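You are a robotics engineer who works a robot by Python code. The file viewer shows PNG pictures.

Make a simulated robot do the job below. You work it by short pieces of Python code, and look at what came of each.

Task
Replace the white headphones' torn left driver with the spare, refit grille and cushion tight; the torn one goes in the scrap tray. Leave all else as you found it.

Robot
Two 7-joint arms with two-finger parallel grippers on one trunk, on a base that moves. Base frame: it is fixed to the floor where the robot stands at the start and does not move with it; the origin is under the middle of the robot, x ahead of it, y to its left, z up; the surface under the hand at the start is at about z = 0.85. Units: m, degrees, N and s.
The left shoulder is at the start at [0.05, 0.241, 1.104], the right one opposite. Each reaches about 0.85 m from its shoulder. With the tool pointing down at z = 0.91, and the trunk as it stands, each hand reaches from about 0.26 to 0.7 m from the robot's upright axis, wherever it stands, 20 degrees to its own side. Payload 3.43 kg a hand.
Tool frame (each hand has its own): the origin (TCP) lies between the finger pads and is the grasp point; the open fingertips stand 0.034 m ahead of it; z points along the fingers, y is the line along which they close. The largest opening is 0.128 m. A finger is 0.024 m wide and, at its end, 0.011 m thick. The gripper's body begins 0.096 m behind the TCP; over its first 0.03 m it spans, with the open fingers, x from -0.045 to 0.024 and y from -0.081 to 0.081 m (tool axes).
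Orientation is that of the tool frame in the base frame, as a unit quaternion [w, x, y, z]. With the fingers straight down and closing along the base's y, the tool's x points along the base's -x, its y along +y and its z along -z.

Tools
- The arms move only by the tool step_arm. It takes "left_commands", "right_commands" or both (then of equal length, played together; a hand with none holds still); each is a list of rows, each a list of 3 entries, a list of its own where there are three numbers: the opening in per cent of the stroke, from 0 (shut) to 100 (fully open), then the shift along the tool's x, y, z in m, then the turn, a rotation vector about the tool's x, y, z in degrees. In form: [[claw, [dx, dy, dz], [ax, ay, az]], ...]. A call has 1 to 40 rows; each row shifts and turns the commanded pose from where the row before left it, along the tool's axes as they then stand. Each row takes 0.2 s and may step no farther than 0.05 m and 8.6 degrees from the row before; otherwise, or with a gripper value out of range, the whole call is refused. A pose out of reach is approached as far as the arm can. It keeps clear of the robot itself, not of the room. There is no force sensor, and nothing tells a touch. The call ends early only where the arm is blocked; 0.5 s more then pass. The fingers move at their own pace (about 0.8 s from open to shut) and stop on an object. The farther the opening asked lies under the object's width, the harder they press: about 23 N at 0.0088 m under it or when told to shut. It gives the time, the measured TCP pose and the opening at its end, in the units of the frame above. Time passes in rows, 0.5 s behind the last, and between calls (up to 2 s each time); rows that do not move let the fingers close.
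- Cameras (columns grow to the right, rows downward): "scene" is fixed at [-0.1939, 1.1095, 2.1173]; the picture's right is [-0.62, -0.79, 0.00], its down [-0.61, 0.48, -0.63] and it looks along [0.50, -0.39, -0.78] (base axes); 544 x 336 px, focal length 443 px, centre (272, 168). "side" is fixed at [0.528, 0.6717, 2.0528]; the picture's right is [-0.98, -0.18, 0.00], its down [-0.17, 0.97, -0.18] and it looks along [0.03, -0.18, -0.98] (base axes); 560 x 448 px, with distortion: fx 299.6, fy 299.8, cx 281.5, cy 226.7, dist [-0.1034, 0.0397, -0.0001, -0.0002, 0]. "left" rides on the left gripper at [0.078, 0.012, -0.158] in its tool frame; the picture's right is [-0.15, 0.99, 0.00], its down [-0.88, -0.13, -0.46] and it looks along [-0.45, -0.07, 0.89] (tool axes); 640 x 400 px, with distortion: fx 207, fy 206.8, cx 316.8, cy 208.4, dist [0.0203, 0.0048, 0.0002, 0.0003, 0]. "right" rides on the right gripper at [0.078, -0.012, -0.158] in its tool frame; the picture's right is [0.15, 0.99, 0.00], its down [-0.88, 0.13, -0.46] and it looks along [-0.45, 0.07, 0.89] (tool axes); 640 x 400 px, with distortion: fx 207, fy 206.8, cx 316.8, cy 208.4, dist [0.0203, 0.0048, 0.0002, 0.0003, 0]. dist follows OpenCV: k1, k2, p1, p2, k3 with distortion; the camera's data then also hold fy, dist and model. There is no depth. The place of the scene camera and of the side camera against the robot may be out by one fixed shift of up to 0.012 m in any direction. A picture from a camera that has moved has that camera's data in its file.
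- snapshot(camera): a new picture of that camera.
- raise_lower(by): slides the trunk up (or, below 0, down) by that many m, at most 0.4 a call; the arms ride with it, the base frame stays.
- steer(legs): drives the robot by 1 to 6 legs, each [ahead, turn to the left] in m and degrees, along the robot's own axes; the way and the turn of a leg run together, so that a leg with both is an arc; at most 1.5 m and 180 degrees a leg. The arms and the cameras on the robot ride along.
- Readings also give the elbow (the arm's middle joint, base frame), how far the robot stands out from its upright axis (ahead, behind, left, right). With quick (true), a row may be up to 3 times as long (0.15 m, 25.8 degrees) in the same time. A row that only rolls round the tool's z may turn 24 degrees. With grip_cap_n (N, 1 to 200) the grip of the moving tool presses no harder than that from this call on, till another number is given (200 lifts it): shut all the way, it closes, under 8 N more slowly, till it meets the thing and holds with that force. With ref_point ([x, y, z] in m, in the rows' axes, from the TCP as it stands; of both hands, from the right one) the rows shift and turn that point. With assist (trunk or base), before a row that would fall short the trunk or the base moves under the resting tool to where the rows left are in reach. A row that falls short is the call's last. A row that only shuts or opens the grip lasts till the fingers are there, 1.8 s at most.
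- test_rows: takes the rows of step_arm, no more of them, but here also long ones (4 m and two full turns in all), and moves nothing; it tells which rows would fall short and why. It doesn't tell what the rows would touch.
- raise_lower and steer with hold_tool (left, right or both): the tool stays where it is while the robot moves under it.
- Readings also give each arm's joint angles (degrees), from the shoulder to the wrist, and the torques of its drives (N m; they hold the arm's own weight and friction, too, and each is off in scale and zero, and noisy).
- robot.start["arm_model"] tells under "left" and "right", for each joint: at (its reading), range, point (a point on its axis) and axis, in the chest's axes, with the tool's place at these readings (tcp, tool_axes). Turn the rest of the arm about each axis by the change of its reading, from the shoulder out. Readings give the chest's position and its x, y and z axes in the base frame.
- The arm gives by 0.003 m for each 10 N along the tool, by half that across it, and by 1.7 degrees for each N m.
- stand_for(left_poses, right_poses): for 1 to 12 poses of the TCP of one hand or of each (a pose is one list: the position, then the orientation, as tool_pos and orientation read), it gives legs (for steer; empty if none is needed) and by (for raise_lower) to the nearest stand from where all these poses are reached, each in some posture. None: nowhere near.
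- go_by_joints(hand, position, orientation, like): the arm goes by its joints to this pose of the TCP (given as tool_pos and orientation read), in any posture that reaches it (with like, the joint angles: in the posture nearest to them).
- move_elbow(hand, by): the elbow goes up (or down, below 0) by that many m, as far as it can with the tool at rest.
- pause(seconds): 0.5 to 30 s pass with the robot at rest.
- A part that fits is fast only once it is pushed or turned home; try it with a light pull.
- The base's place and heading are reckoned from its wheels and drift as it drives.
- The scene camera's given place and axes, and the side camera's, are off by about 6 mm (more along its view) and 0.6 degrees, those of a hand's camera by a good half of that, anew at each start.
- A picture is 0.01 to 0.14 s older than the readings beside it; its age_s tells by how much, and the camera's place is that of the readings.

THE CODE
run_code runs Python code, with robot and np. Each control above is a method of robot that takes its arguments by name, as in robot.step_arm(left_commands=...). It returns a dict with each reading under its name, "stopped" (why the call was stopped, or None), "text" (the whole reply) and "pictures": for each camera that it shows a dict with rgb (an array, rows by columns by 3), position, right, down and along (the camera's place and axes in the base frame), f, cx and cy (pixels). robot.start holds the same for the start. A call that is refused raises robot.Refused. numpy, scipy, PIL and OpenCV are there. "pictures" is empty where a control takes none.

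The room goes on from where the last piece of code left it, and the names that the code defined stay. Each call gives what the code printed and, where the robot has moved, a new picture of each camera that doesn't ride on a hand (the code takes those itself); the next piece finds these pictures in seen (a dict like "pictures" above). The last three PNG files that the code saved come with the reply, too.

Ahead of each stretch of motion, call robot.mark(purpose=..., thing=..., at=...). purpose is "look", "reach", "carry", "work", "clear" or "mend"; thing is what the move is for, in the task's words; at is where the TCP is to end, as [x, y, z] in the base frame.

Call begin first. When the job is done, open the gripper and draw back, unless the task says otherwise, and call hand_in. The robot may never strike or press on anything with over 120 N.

Request:
begin()

```text
The code runs in /workdir/runs/start0.
time: 0.0
left_tool_pos: [0.2547, 0.2705, 1.1044]
left_orientation: [0.001, -0.002, 1.0, 0.0]
left_opening: 0.1281
left_joint angles: [1.3, 122.7, 40.1, 125.9, -39.4, 97.8, -128.5]
left_joint torques: [3.27, 4.0, 2.99, -3.6, 0.0, 0.0, -0.01]
left_elbow: [0.062, 0.4936, 1.282]
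right_tool_pos: [0.4399, 0.0138, 1.0185]
right_orientation: [0.0, -0.001, 1.0, 0.0]
right_opening: 0.1282
right_joint angles: [98.9, 6.6, -73.5, 80.9, -83.7, 108.5, -103.3]
right_joint torques: [14.4, 0.91, 5.8, -1.61, 0.07, -0.27, -0.02]
right_elbow: [0.353, -0.257, 1.1563]
trunk travel left (down, up): [-0.275, 0.126]
robot x, y, heading: [-0.0007, 0.0012, -0.3]
stands out: [0.485, 0.28, 0.567, 0.322]
chest position: [-0.0008, 0.0001, 1.1043]
chest axes: [[1.0, 0.0, 0.0], [0.0, 1.0, 0.0], [0.0, 0.0, 1.0]]
at 0 s; pictures: scene, side
```

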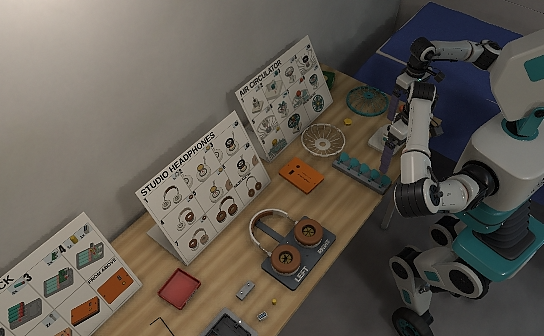

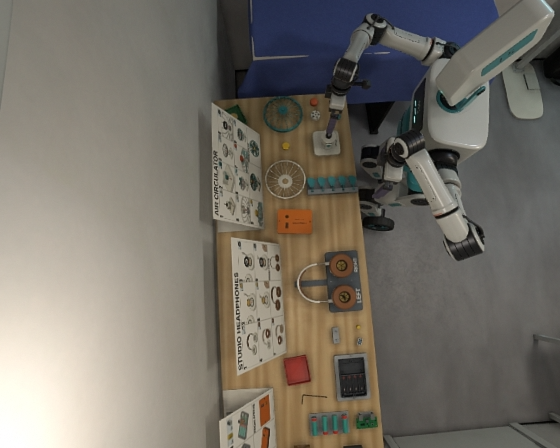

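```python
from PIL import Image
import cv2, json
print(robot.start.keys())
for k,v in robot.start['pictures'].items():
    print(k,{a:(b if a!='rgb' else b.shape) for a,b in v.items()})
print(robot.start['arm_model'])
def crop(pic,box,s,name):
    im=Image.fromarray(pic['rgb']).crop(box)
    im=im.resize((im.width*s,im.height*s),Image.LANCZOS); im.save(name)
P=robot.start['pictures']
crop(P['scene'],(120,100,350,336),5,'a.png')
crop(P['side'],(220,220,390,448),5,'b.png')
```

```text
dict_keys(['stopped', 'text', 'time', 'left_tool_pos', 'left_orientation', 'left_opening', 'left_joint angles', 'left_joint torques', 'left_elbow', 'right_tool_pos', 'right_orientation', 'right_opening', 'right_joint angles', 'right_joint torques', 'right_elbow', 'trunk travel left (down, up)', 'robot x, y, heading', 'stands out', 'chest position', 'chest axes', 'pictures', 'arm_model'])
scene {'position': array([-0.1939,  1.1095,  2.1173]), 'right': array([-0.6156, -0.788 ,  0.    ]), 'down': array([-0.6116,  0.4778, -0.6305]), 'along': array([ 0.4969, -0.3882, -0.7762]), 'f': 442.7, 'cx': 272.0, 'cy': 168.0, 'age_s': 0.059, 'rgb': (336, 544, 3)}
right {'position': array([0.3632, 0.0018, 1.1779]), 'right': array([-1.462e-01,  9.893e-01,  3.000e-04]), 'down': array([0.8809, 0.13  , 0.4551]), 'along': array([ 0.4502,  0.0667, -0.8904]), 'f': 207.0, 'cx': 316.8, 'cy': 208.4, 'fy': 206.8, 'dist': array([0.0203, 0.0048, 0.0002, 0.0003, 0.    ]), 'model': 'radial', 'age_s': 0.029, 'rgb': (400, 640, 3)}
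left {'position': array([0.1793, 0.2835, 1.2609]), 'right': array([1.448e-01, 9.895e-01, 6.000e-04]), 'down': array([ 0.8809, -0.1292,  0.4554]), 'along': array([ 0.4506, -0.0653, -0.8903]), 'f': 207.0, 'cx': 316.8, 'cy': 208.4, 'fy': 206.8, 'dist': array([0.0203, 0.0048, 0.0002, 0.0003, 0.    ]), 'model': 'radial', 'age_s': 0.044, 'rgb': (400, 640, 3)}
side {'position': array([0.528 , 0.6717, 2.0528]), 'right': array([-0.9845, -0.1755,  0.    ]), 'down': array([-0.1726,  0.9684, -0.1802]), 'along': array([ 0.0316, -0.1774, -0.9836]), 'f': 299.6, 'cx': 281.5, 'cy': 226.7, 'fy': 299.8, 'dist': array([-1.034e-01,  3.970e-02, -1.000e-04, -2.000e-04,  0.000e+00]), 'model': 'radial', 'age_s': 0.082, 'rgb': (448, 560, 3)}
{'left': {'at': [1.34, 122.75, 40.06, 125.87, -39.39, 97.79, -128.48], 'range': [[-66.0, 170.0], [-23.0, 147.0], [-147.0, 147.0], [2.0, 144.0], [-164.0, 164.0], [-115.0, 115.0], [-172.0, 172.0]], 'point': [[0.05, 0.1768, 0.0], [0.05, 0.2412, 0.0], [0.0488, 0.3194, 0.0503], [0.0611, 0.4949, 0.1788], [0.129, 0.4301, 0.2072], [0.2549, 0.272, 0.235], [0.2549, 0.272, 0.18]], 'axis': [[0.0, -1.0, 0.0], [0.9997, 0.0, 0.0234], [0.0127, -0.841, -0.5408], [0.6585, 0.414, -0.6285], [-0.6172, 0.7749, -0.1362], [0.7822, 0.6231, 0.0003], [-0.0006, 0.0003, 1.0]], 'slides': [False, False, False, False, False, False, False], 'tcp': [0.255, 0.2719, -0.001], 'tool_axes': [[-1.0, -0.001, -0.0006], [-0.001, 1.0, -0.0003], [0.0006, -0.0003, -1.0]]}, 'right': {'at': [98.9, 6.56, -73.51, 80.93, -83.66, 108.52, -103.29], 'range': [[-66.0, 170.0], [-23.0, 147.0], [-147.0, 147.0], [2.0, 144.0], [-164.0, 164.0], [-115.0, 115.0], [-172.0, 172.0]], 'point': [[0.05, -0.1767, 0.0], [0.05, -0.2411, 0.0], [0.1413, -0.2518, 0.0143], [0.3555, -0.2575, 0.0536], [0.3957, -0.1742, 0.0862], [0.4402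, 0.0141, 0.151], [0.4402, 0.0141, 0.096]], 'axis': [[0.0, -1.0, 0.0], [0.1547, 0.0, -0.988], [0.9815, -0.1142, 0.1537], [-0.1804, -0.2819, 0.9423], [0.2181, 0.9227, 0.3178], [-0.9732, 0.2301, -0.0002], [0.0003, 0.0002, -1.0]], 'slides': [False, False, False, False, False, False, False], 'tcp': [0.4402, 0.0141, -0.085], 'tool_axes': [[-1.0, 0.0003, -0.0003], [0.0003, 1.0, 0.0002], [0.0003, 0.0002, -1.0]]}}
at 0 s; pictures: a.png, b.png
```

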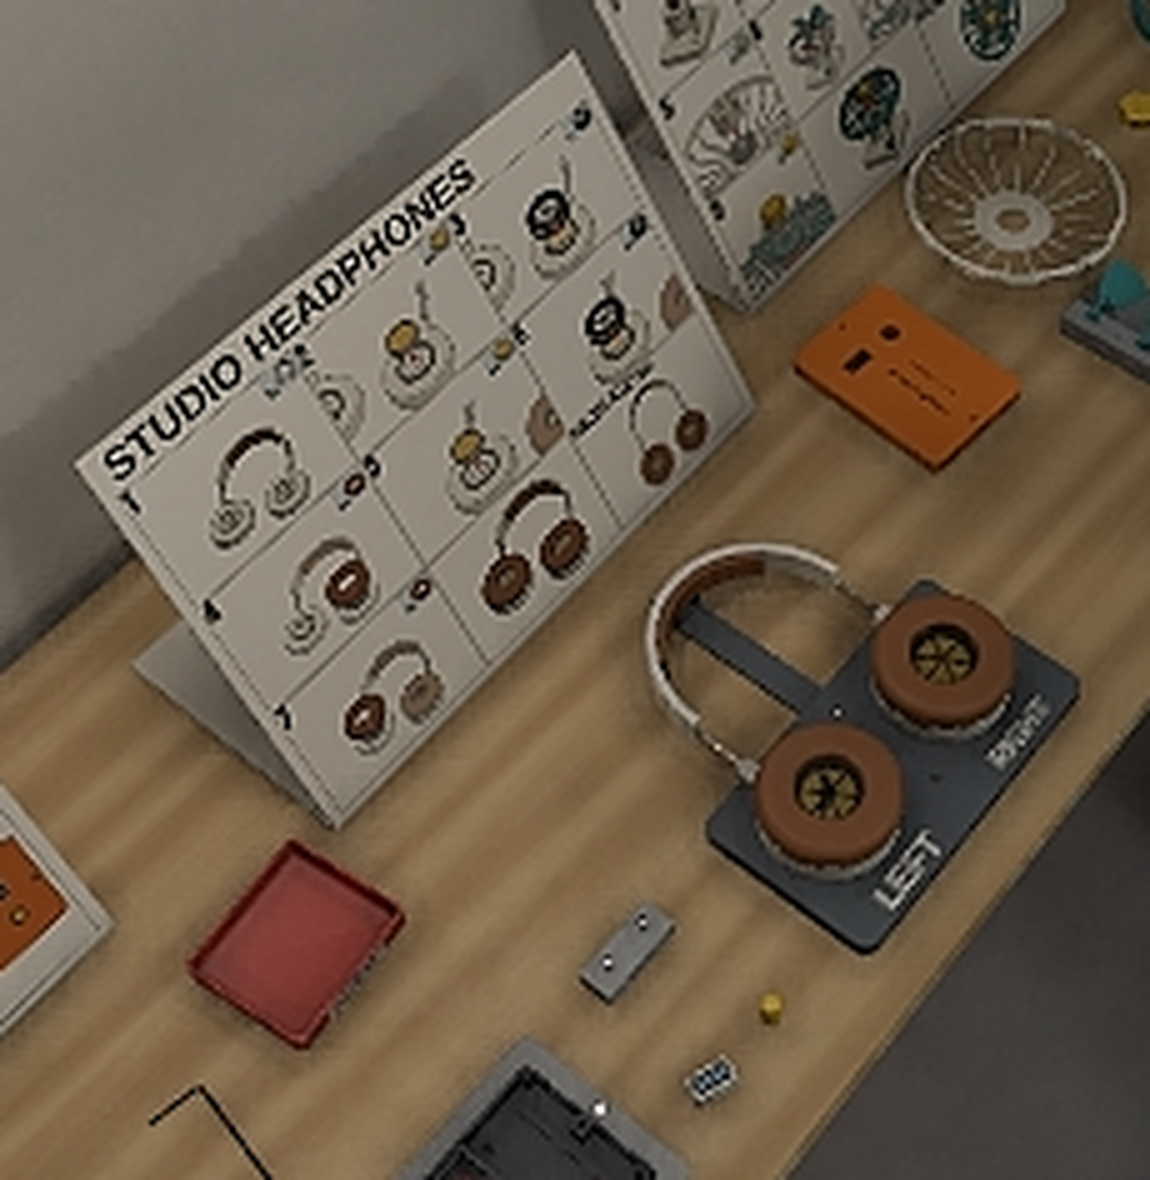

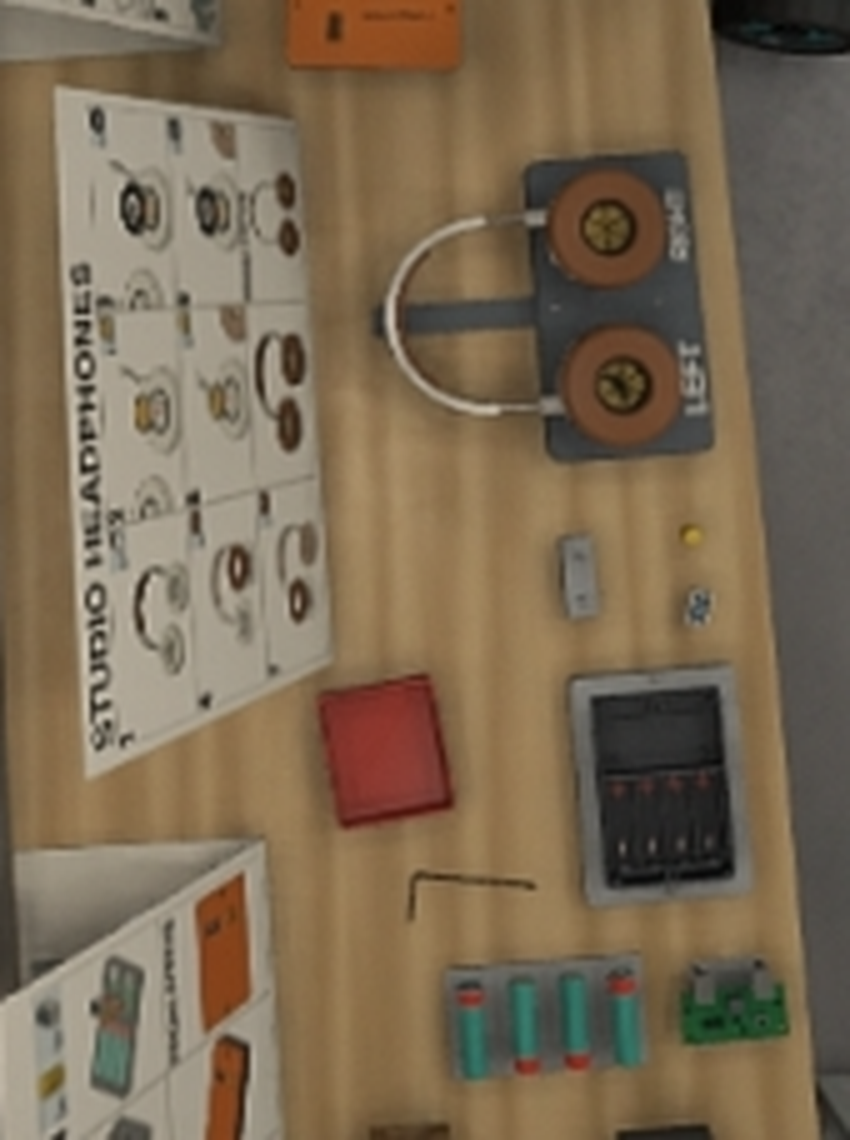

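```python
crop(P['side'],(200,80,400,260),5,'a.png')
crop(P['left'],(0,0,640,400),2,'b.png')
crop(P['right'],(0,0,640,400),2,'c.png')
```

```text
at 0 s; pictures: a.png, b.png, c.png
```

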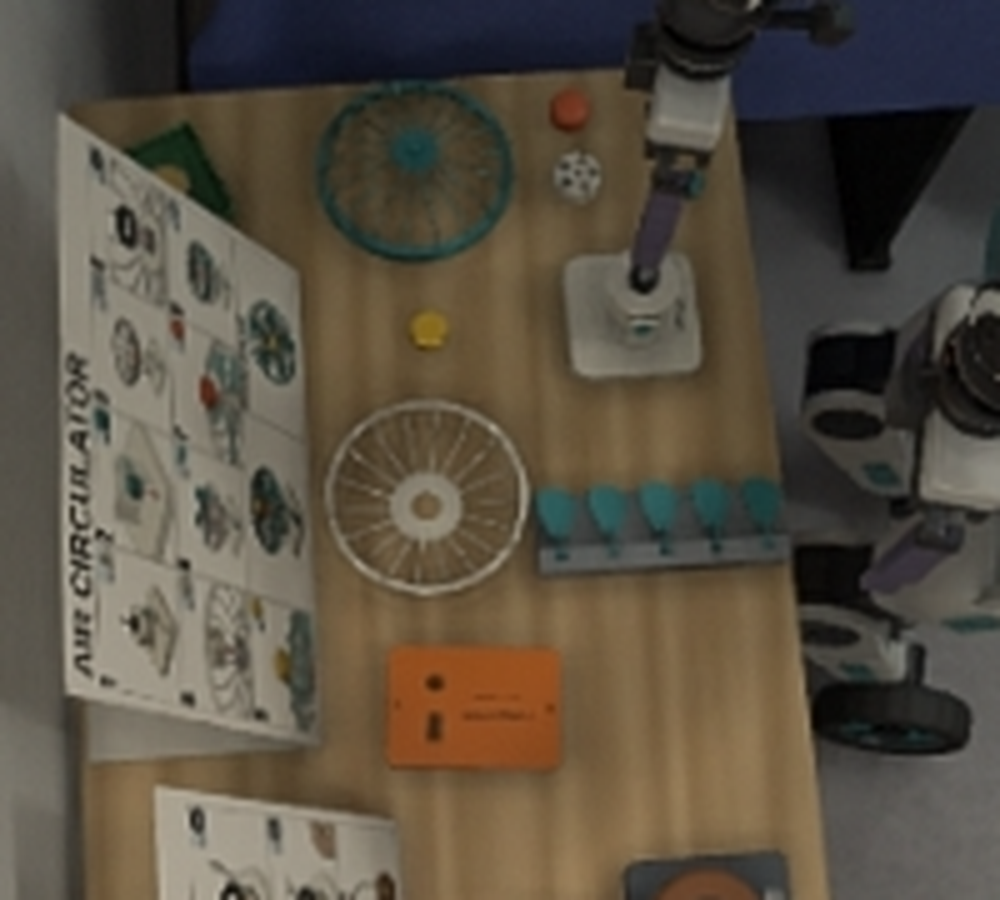

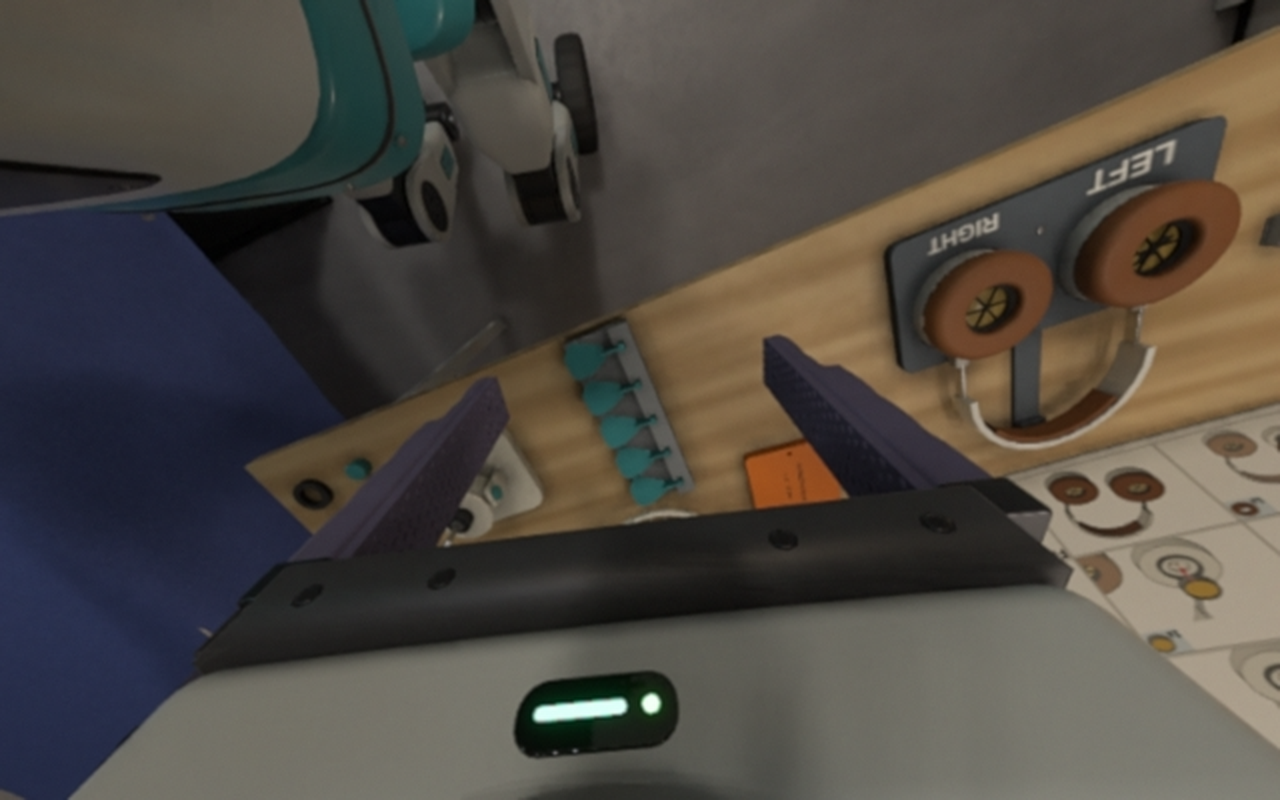

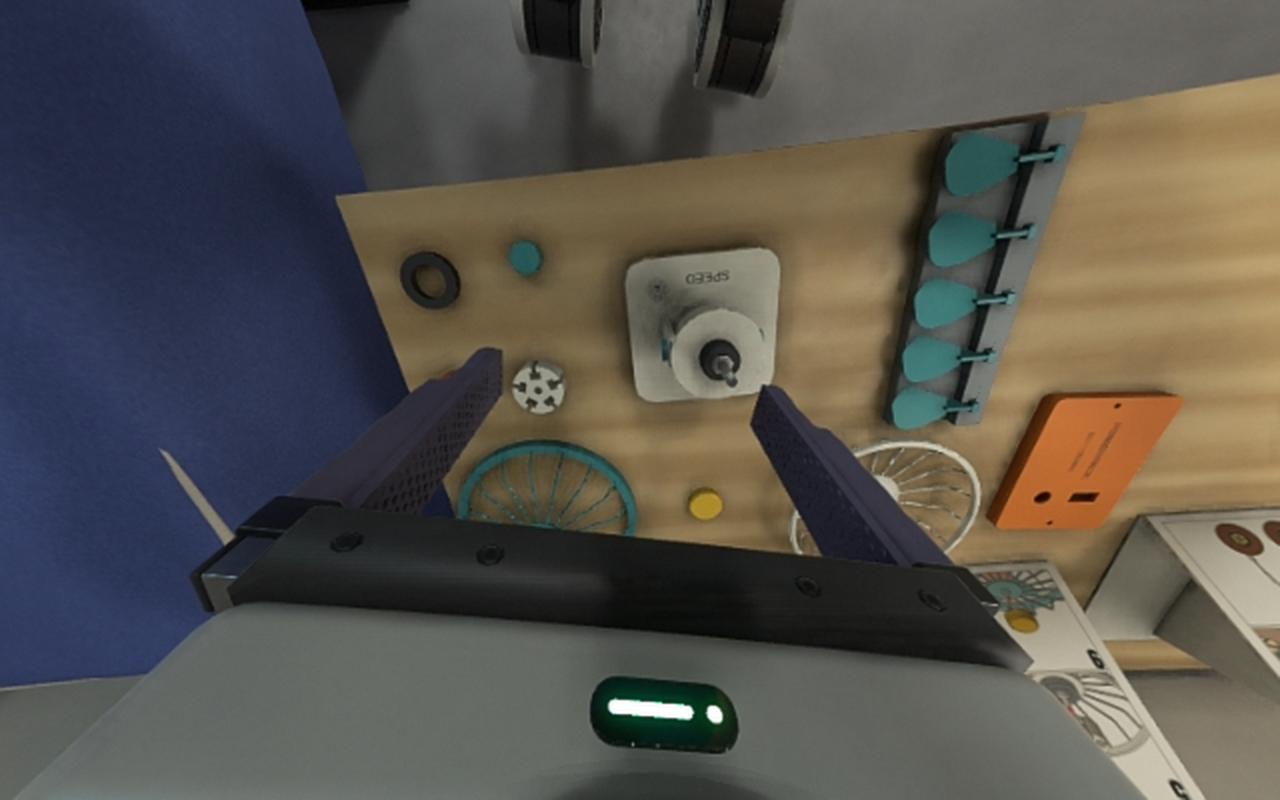

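```python
def ray(pic,u,v):
    fy=pic.get('fy',pic['f'])
    K=np.array([[pic['f'],0,pic['cx']],[0,fy,pic['cy']],[0,0,1]])
    d=np.array(pic.get('dist',np.zeros(5)),float)
    x,y=cv2.undistortPoints(np.array([[[u,v]]],float),K,d)[0,0]
    r=x*np.array(pic['right'])+y*np.array(pic['down'])+np.array(pic['along'])
    return r/np.linalg.norm(r)
def onz(pic,u,v,z):
    r=ray(pic,u,v);p=np.array(pic['position']);return p+r*(z-p[2])/r[2]
def proj(pic,X):
    X=np.atleast_2d(np.array(X,float))-pic['position']
    c=np.stack([X@pic['right'],X@pic['down'],X@pic['along']],1)
    x=c[:,0]/c[:,2];y=c[:,1]/c[:,2]
    d=np.array(pic.get('dist',np.zeros(5)),float);r2=x*x+y*y
    k=1+d[0]*r2+d[1]*r2**2+d[4]*r2**3
    xd=x*k+2*d[2]*x*y+d[3]*(r2+2*x*x);yd=y*k+d[2]*(r2+2*y*y)+2*d[3]*x*y
    return np.stack([pic['f']*xd+pic['cx'],pic.get('fy',pic['f'])*yd+pic['cy']],1)
def tri(obs):
    A=np.zeros((3,3));b=np.zeros(3)
    for pic,u,v in obs:
        r=ray(pic,u,v);M=np.eye(3)-np.outer(r,r);A+=M;b+=M@pic['position']
    X=np.linalg.solve(A,b)
    return X,[np.round(proj(p,X)[0]-[u,v],1) for p,u,v in obs]
def ortho(pic,z,x0,x1,y0,y1,res,name=None,grid=None):
    # top view: x up, y left
    xs=np.arange(x1,x0,-res);ys=np.arange(y1,y0,-res)
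    XX,YY=np.meshgrid(xs,ys,indexing='ij')
    uv=proj(pic,np.stack([XX.ravel(),YY.ravel(),np.full(XX.size,z)],1)).reshape(XX.shape+(2,)).astype(np.float32)
    im=cv2.remap(pic['rgb'],uv[...,0],uv[...,1],cv2.INTER_CUBIC)
    if grid:
        im=im.copy()
        for x in np.arange(np.ceil(x0/grid)*grid,x1,grid):
            r=int(round((x1-x)/res));cv2.line(im,(0,r),(12,r),(255,255,0),1);cv2.putText(im,'%.2f'%x,(14,r+4),0,0.4,(255,255,0),1)
            for y in np.arange(np.ceil(y0/grid)*grid,y1,grid):
                c=int(round((y1-y)/res));cv2.drawMarker(im,(c,r),(0,255,255),cv2.MARKER_CROSS,5,1)
        for y in np.arange(np.ceil(y0/grid)*grid,y1,grid):
            c=int(round((y1-y)/res));cv2.line(im,(c,0),(c,12),(255,255,0),1);cv2.putText(im,'%.2f'%y,(c-14,24),0,0.4,(255,255,0),1)
    if name: Image.fromarray(im).save(name)
    return im
crop(P['scene'],(290,40,400,150),9,'a.png')
crop(P['side'],(205,90,275,150),14,'b.png')
ortho(P['side'],0.85,0.1,1.0,-0.3,1.5,0.0012,'c.png',0.1);
```

```text
at 0 s; pictures: a.png, b.png, c.png
```

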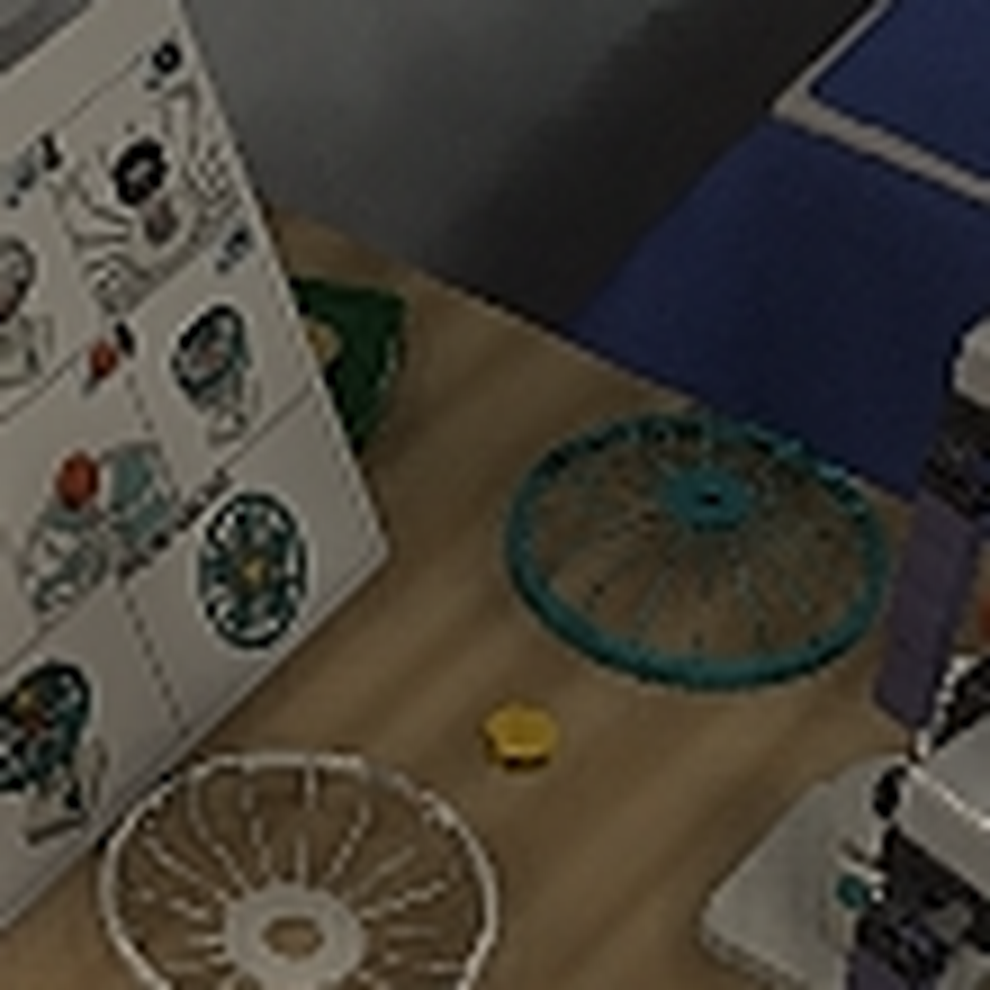

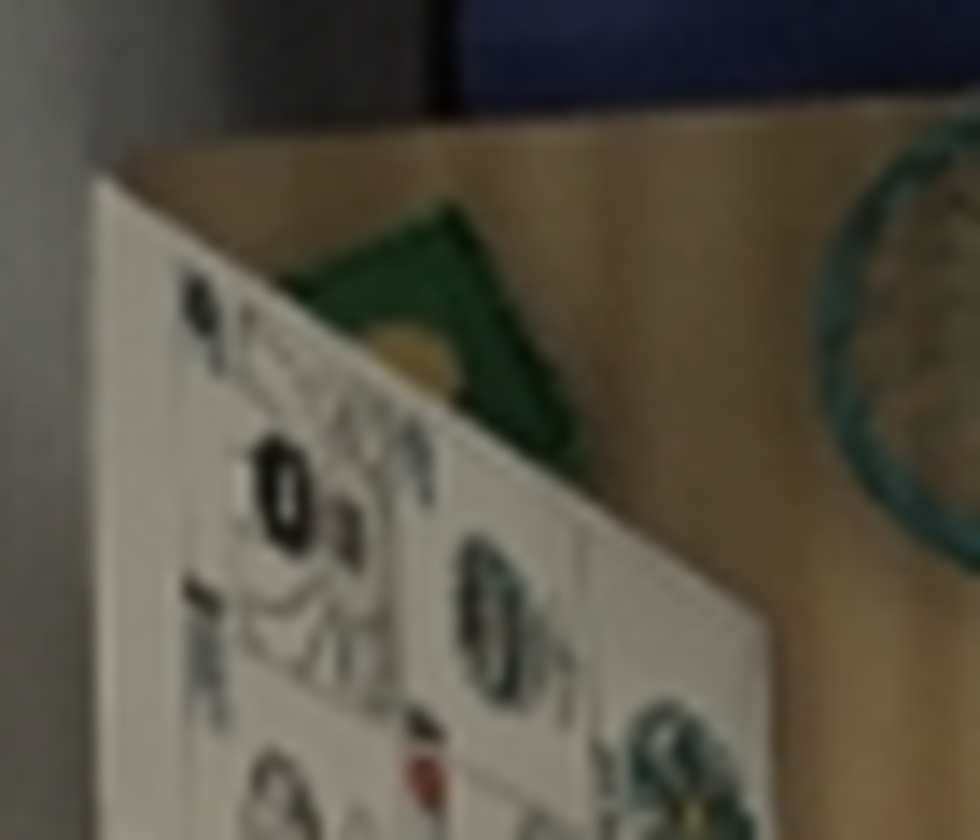

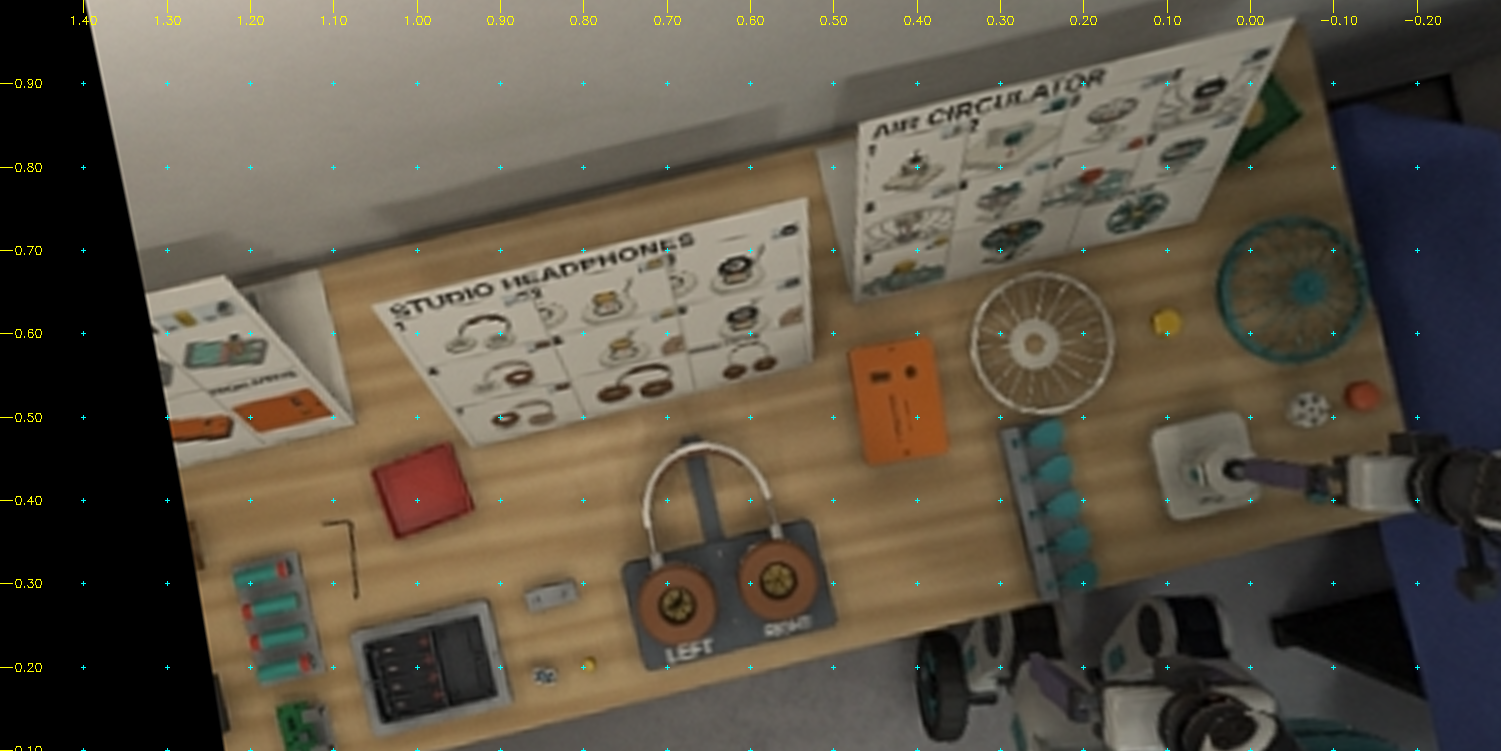

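```python
S,D,L,R=P['scene'],P['side'],P['left'],P['right']
def T(name,*o):
    X,e=tri(o);print(name,np.round(X,4),e);return X
# yellow nut
T('yellow',(S,290+520/9-.5,40+732/9-.5),(D,200+429/5-.5,80+329/5-.5),(R,705/2-.5,504/2-.5))
T('poster BR',(S,290+388/9-.5,40+555/9-.5),(D,205+765/14-.5,90+622/14-.5))
T('poster TR',(S,307.5,35),(D,205+100/14-.5,90+175/14-.5))
T('green corner',(S,290+402/9-.5,40+292/9-.5),(D,205+452/14-.5,90+200/14-.5))
T('left cup',(S,120+828/5-.5,100+795/5-.5),(D,220+623/5-.5,220+386/5-.5),(L,1160/2-.5,248/2-.5))
T('right cup',(S,120+942/5-.5,100+660/5-.5),(D,220+609/5-.5,220+228/5-.5),(L,990/2-.5,307/2-.5))
T('orange corner',(S,120+935/5-.5,100+465/5-.5),(D,200+560/5-.5,80+767/5-.5),(R,1182/2-.5,395/2-.5))
T('red corner',(S,120+293/5-.5,100+843/5-.5),(D,220+319/5-.5,220+691/5-.5))
T('red corner',(S,120+303/5-.5,100+1045/5-.5),(D,220+453/5-.5,220+808/5-.5))
T('hp poster TL',(S,120+75/5-.5,100+462/5-.5),(D,220+87/5-.5,220+777/5-.5))
T('hp poster TR',(S,120+574/5-.5,100+50/5-.5),(D,220+56/5-.5,220+87/5-.5))
T('hp poster BL',(S,120+335/5-.5,100+828/5-.5),(D,220+332/5-.5,220+660/5-.5))
T('hp poster BR',(S,120+756/5-.5,100+405/5-.5),(D,220+297/5-.5,220+120/5-.5))
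ortho(D,0.0,-1.3,0.9,-0.9,2.0,0.0025,'a.png',0.2);
crop(D,(0,0,560,448),2,'b.png');crop(S,(0,0,544,336),2,'c.png')
```

```text
yellow [0.6093 0.1043 0.8654] [array([-0.4,  1.4]), array([ 0.8, -0.4]), array([-1. ,  2.9])]
poster BR [0.7301 0.0741 0.8721] [array([-0.7,  0.3]), array([ 0.5, -0.6])]
poster TR [0.8741 0.1078 1.1251] [array([-1. ,  0.4]), array([ 0.6, -0.9])]
green corner [ 0.8517 -0.0451  0.8872] [array([-0.9,  0.4]), array([ 0.5, -0.8])]
left cup [0.2803 0.6874 0.8966] [array([0.3, 0.8]), array([0.8, 0.1]), array([-1.8,  3.7])]
right cup [0.3084 0.5713 0.8977] [array([0.3, 1. ]), array([0.9, 0.3]), array([-1.4,  3.8])]
orange corner [0.4429 0.4581 0.8627] [array([0.3, 1.4]), array([ 0.1, -0.7]), array([0.7, 2.8])]
red corner [0.4713 0.9547 0.8666] [array([ 0.4, -0. ]), array([-0.2,  0.3])]
red corner [0.3561 1.0179 0.8726] [array([-0.6, -0. ]), array([ 0.3, -0.4])]
hp poster TL [0.6093 0.9657 1.1244] [array([-0.2, -0. ]), array([ 0.1, -0.1])]
hp poster TR [0.7073 0.5627 1.1277] [array([-0.7,  0.1]), array([ 0.5, -0.5])]
hp poster BL [0.4651 0.9297 0.8658] [array([ 0.1, -0. ]), array([-0. ,  0.1])]
hp poster BR [0.5635 0.5256 0.8693] [array([-0.4,  0.1]), array([ 0.3, -0.3])]
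at 0 s; pictures: a.png, b.png, c.png
```

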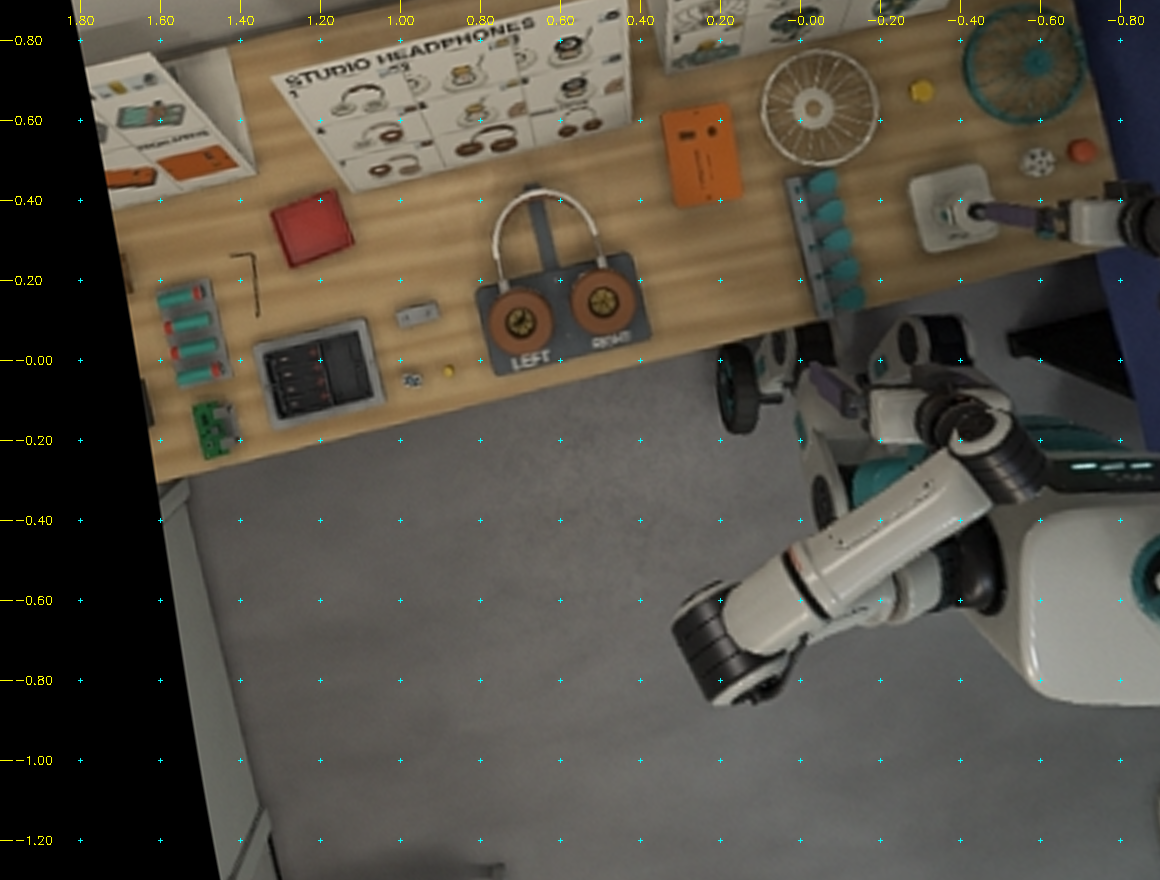

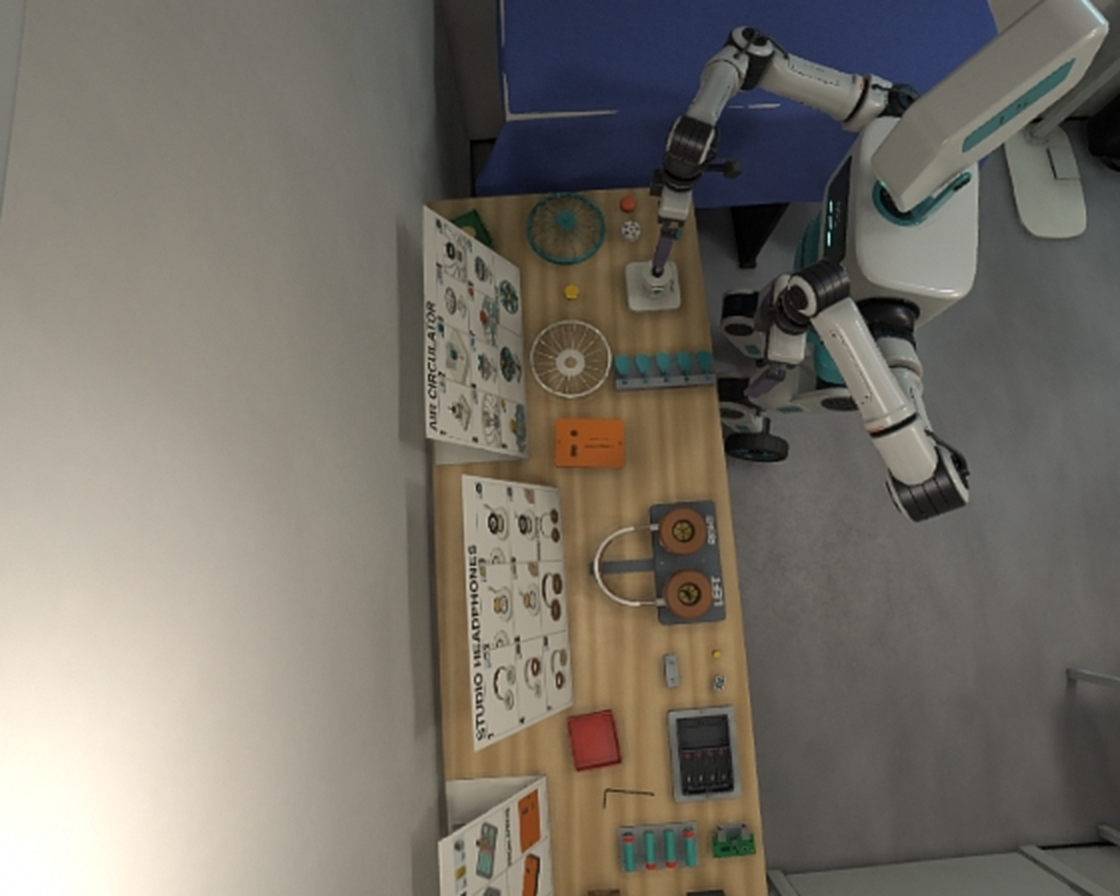

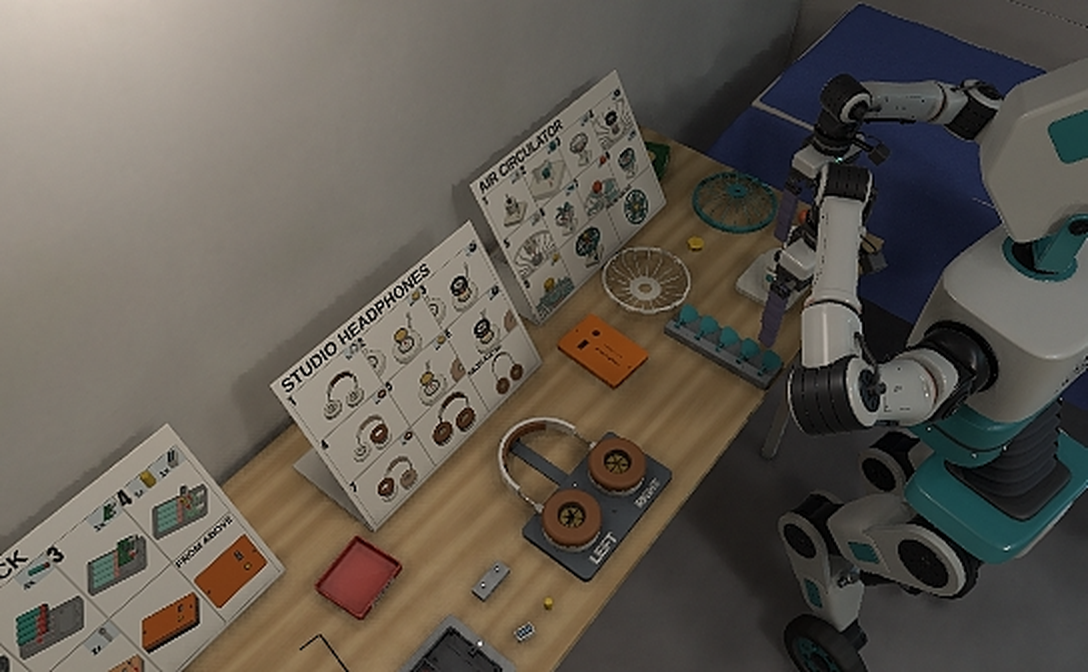

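```python
def snap(cam,n=1):
    ims=[]
    for i in range(n):
        r=robot.snapshot(camera=cam);p=r['pictures'][cam];ims.append(p['rgb'].astype(np.float32))
    p=dict(p);p['rgb']=np.clip(np.mean(ims,0)+.5,0,255).astype(np.uint8);p['std']=float(np.std(ims,0).mean());p['r']={k:v for k,v in r.items() if k!='pictures'}
    return p
S=snap('scene',6);D=snap('side',6);L=snap('left',6);R=snap('right',6)
print(S['std'],D['std'],L['std'],R['std'],S['r'])
def plane(pic,TL,TR,BL,W,H,name=None,gain=1.0):
    TL,TR,BL=map(np.array,(TL,TR,BL))
    a,b=np.meshgrid(np.linspace(-.03,1.03,W),np.linspace(-.03,1.03,H))
    X=TL+a[...,None]*(TR-TL)+b[...,None]*(BL-TL)
    uv=proj(pic,X.reshape(-1,3)).reshape(H,W,2).astype(np.float32)
    im=cv2.remap(pic['rgb'],uv[...,0],uv[...,1],cv2.INTER_LANCZOS4)
    im=np.clip(im*gain,0,255).astype(np.uint8)
    if name: Image.fromarray(im).save(name)
    return im
hp=([0.6093,0.9657,1.1244],[0.7073,0.5627,1.1277],[0.4651,0.9297,0.8658])
plane(S,*hp,1300,940,'a.png',1.5);plane(L,*hp,1300,940,'b.png',1.5)
print('leg',onz(S,767/2,457/2,0),'pp',onz(D,700/2,204/2,.76),onz(D,478/2,190/2,.76),onz(D,505/2,117/2,.76))
print('wheel',onz(D,757/2,448/2,.1),'corner',onz(R,336/2,196/2,.853), onz(R,1279/2,75/2,.853))
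```

```text
0.6589252948760986 0.6763537526130676 4.391280174255371 3.4821579456329346 {'stopped': None, 'text': 'taken', 'taken': ''}
leg [ 0.44021259 -0.17058469  0.        ] pp [ 0.34949393 -0.22682542  0.76      ] [ 0.88834004 -0.16811566  0.76      ] [ 0.86580738 -0.38751678  0.76      ]
wheel [-0.0468559   0.18716326  0.1       ] corner [ 0.38948561 -0.19967471  0.853     ] [0.25037034 0.36598142 0.853     ]
at 0 s; pictures: a.png, b.png
```

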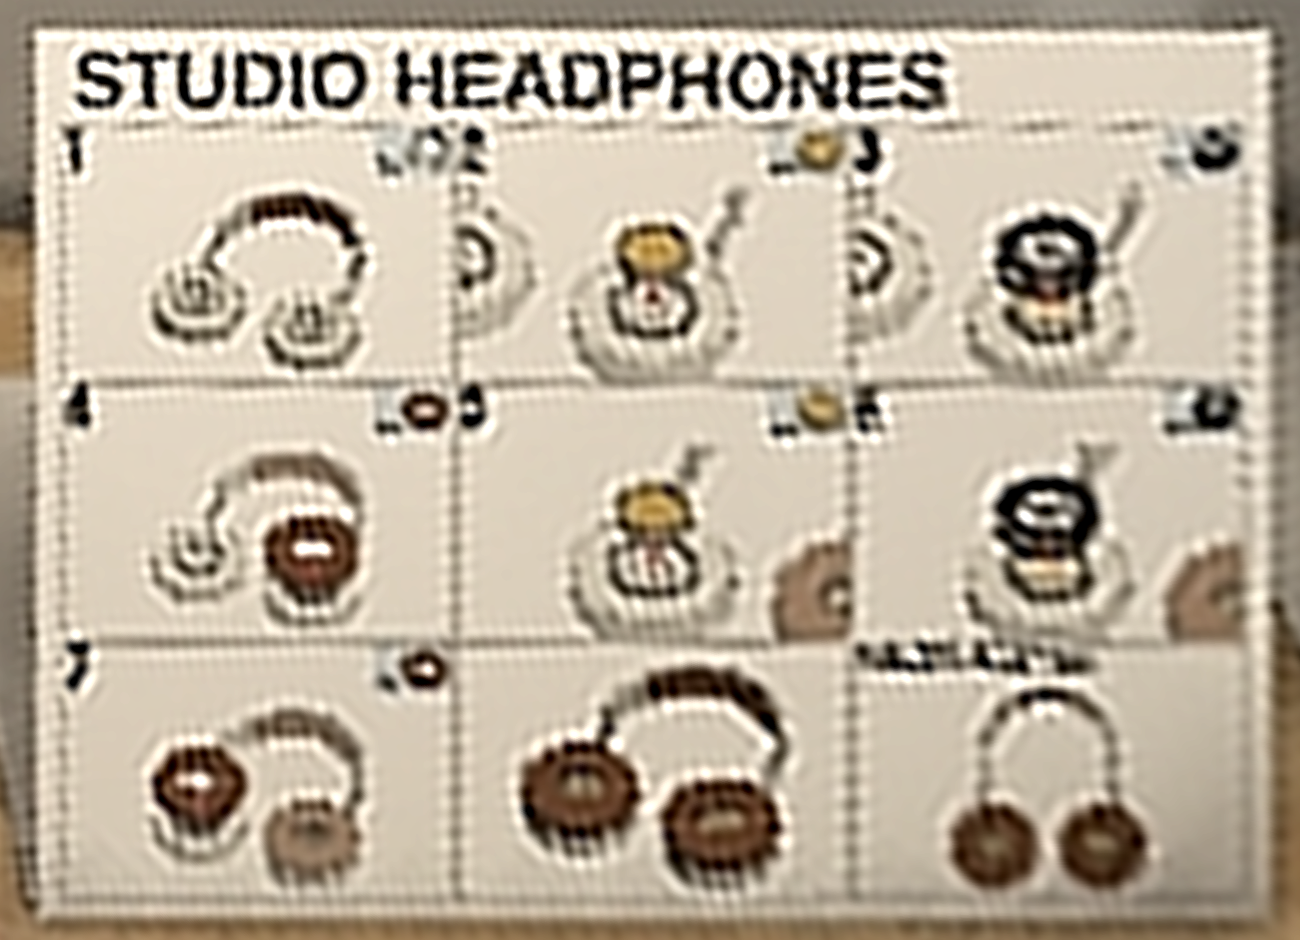

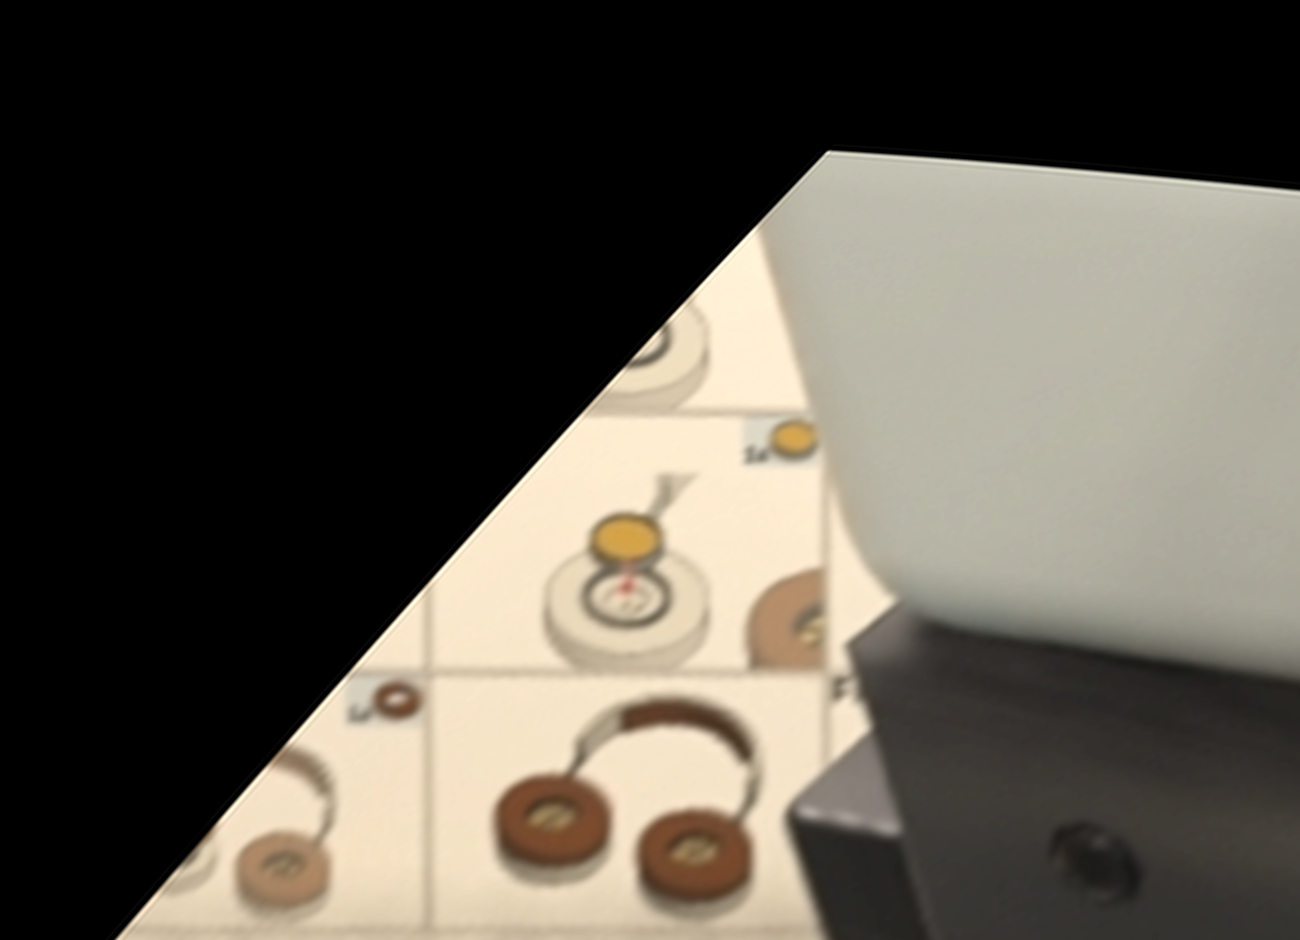

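```python
def crop(pic,box,s,name,gain=1.0):
    a=np.clip(pic['rgb']*float(gain),0,255).astype(np.uint8)
    im=Image.fromarray(a).crop(box)
    im=im.resize((im.width*s,im.height*s),Image.BICUBIC); im.save(name)
crop(S,(364,130,544,336),5,'a.png',1.8)
crop(D,(330,40,560,260),5,'b.png',1.6)
crop(L,(0,0,360,260),4,'c.png',1.6)
from scipy.spatial.transform import Rotation as Ro
def Rdown(yaw,tilt=0):
    # tool down; yaw 0: tool x = -base x ; tilt>0 leans fingertips forward
    return Ro.from_euler('z',yaw,degrees=True)*Ro.from_euler('y',-tilt,degrees=True)*Ro.from_matrix(np.diag([-1.,1,-1]))
def Q(r):
    x,y,z,w=r.as_quat();return [float(w),float(x),float(y),float(z)]
def RQ(q): return Ro.from_quat([q[1],q[2],q[3],q[0]])
for yaw in (14,50,104,-76):
    r=robot.stand_for(right_poses=[[0.85,0.005,0.895]+Q(Rdown(yaw)),[0.84,0.0,0.98]+Q(Rdown(yaw))])
    print(yaw,r['text'])
```

```text
14 legs: [[0.0, 45.0], [0.1061, 0.0], [0.0, 15.0]]
by: 0.1
50 legs: [[0.0, 45.0], [0.1061, 0.0], [0.0, 15.0]]
by: 0.1
104 legs: [[0.0, 45.0], [0.1061, 0.0], [0.0, 15.0]]
by: 0.1
-76 legs: [[0.0, 45.0], [0.1061, 0.0], [0.0, 15.0]]
by: 0.1
at 0 s; pictures: scene, side, a.png, b.png, c.png
```

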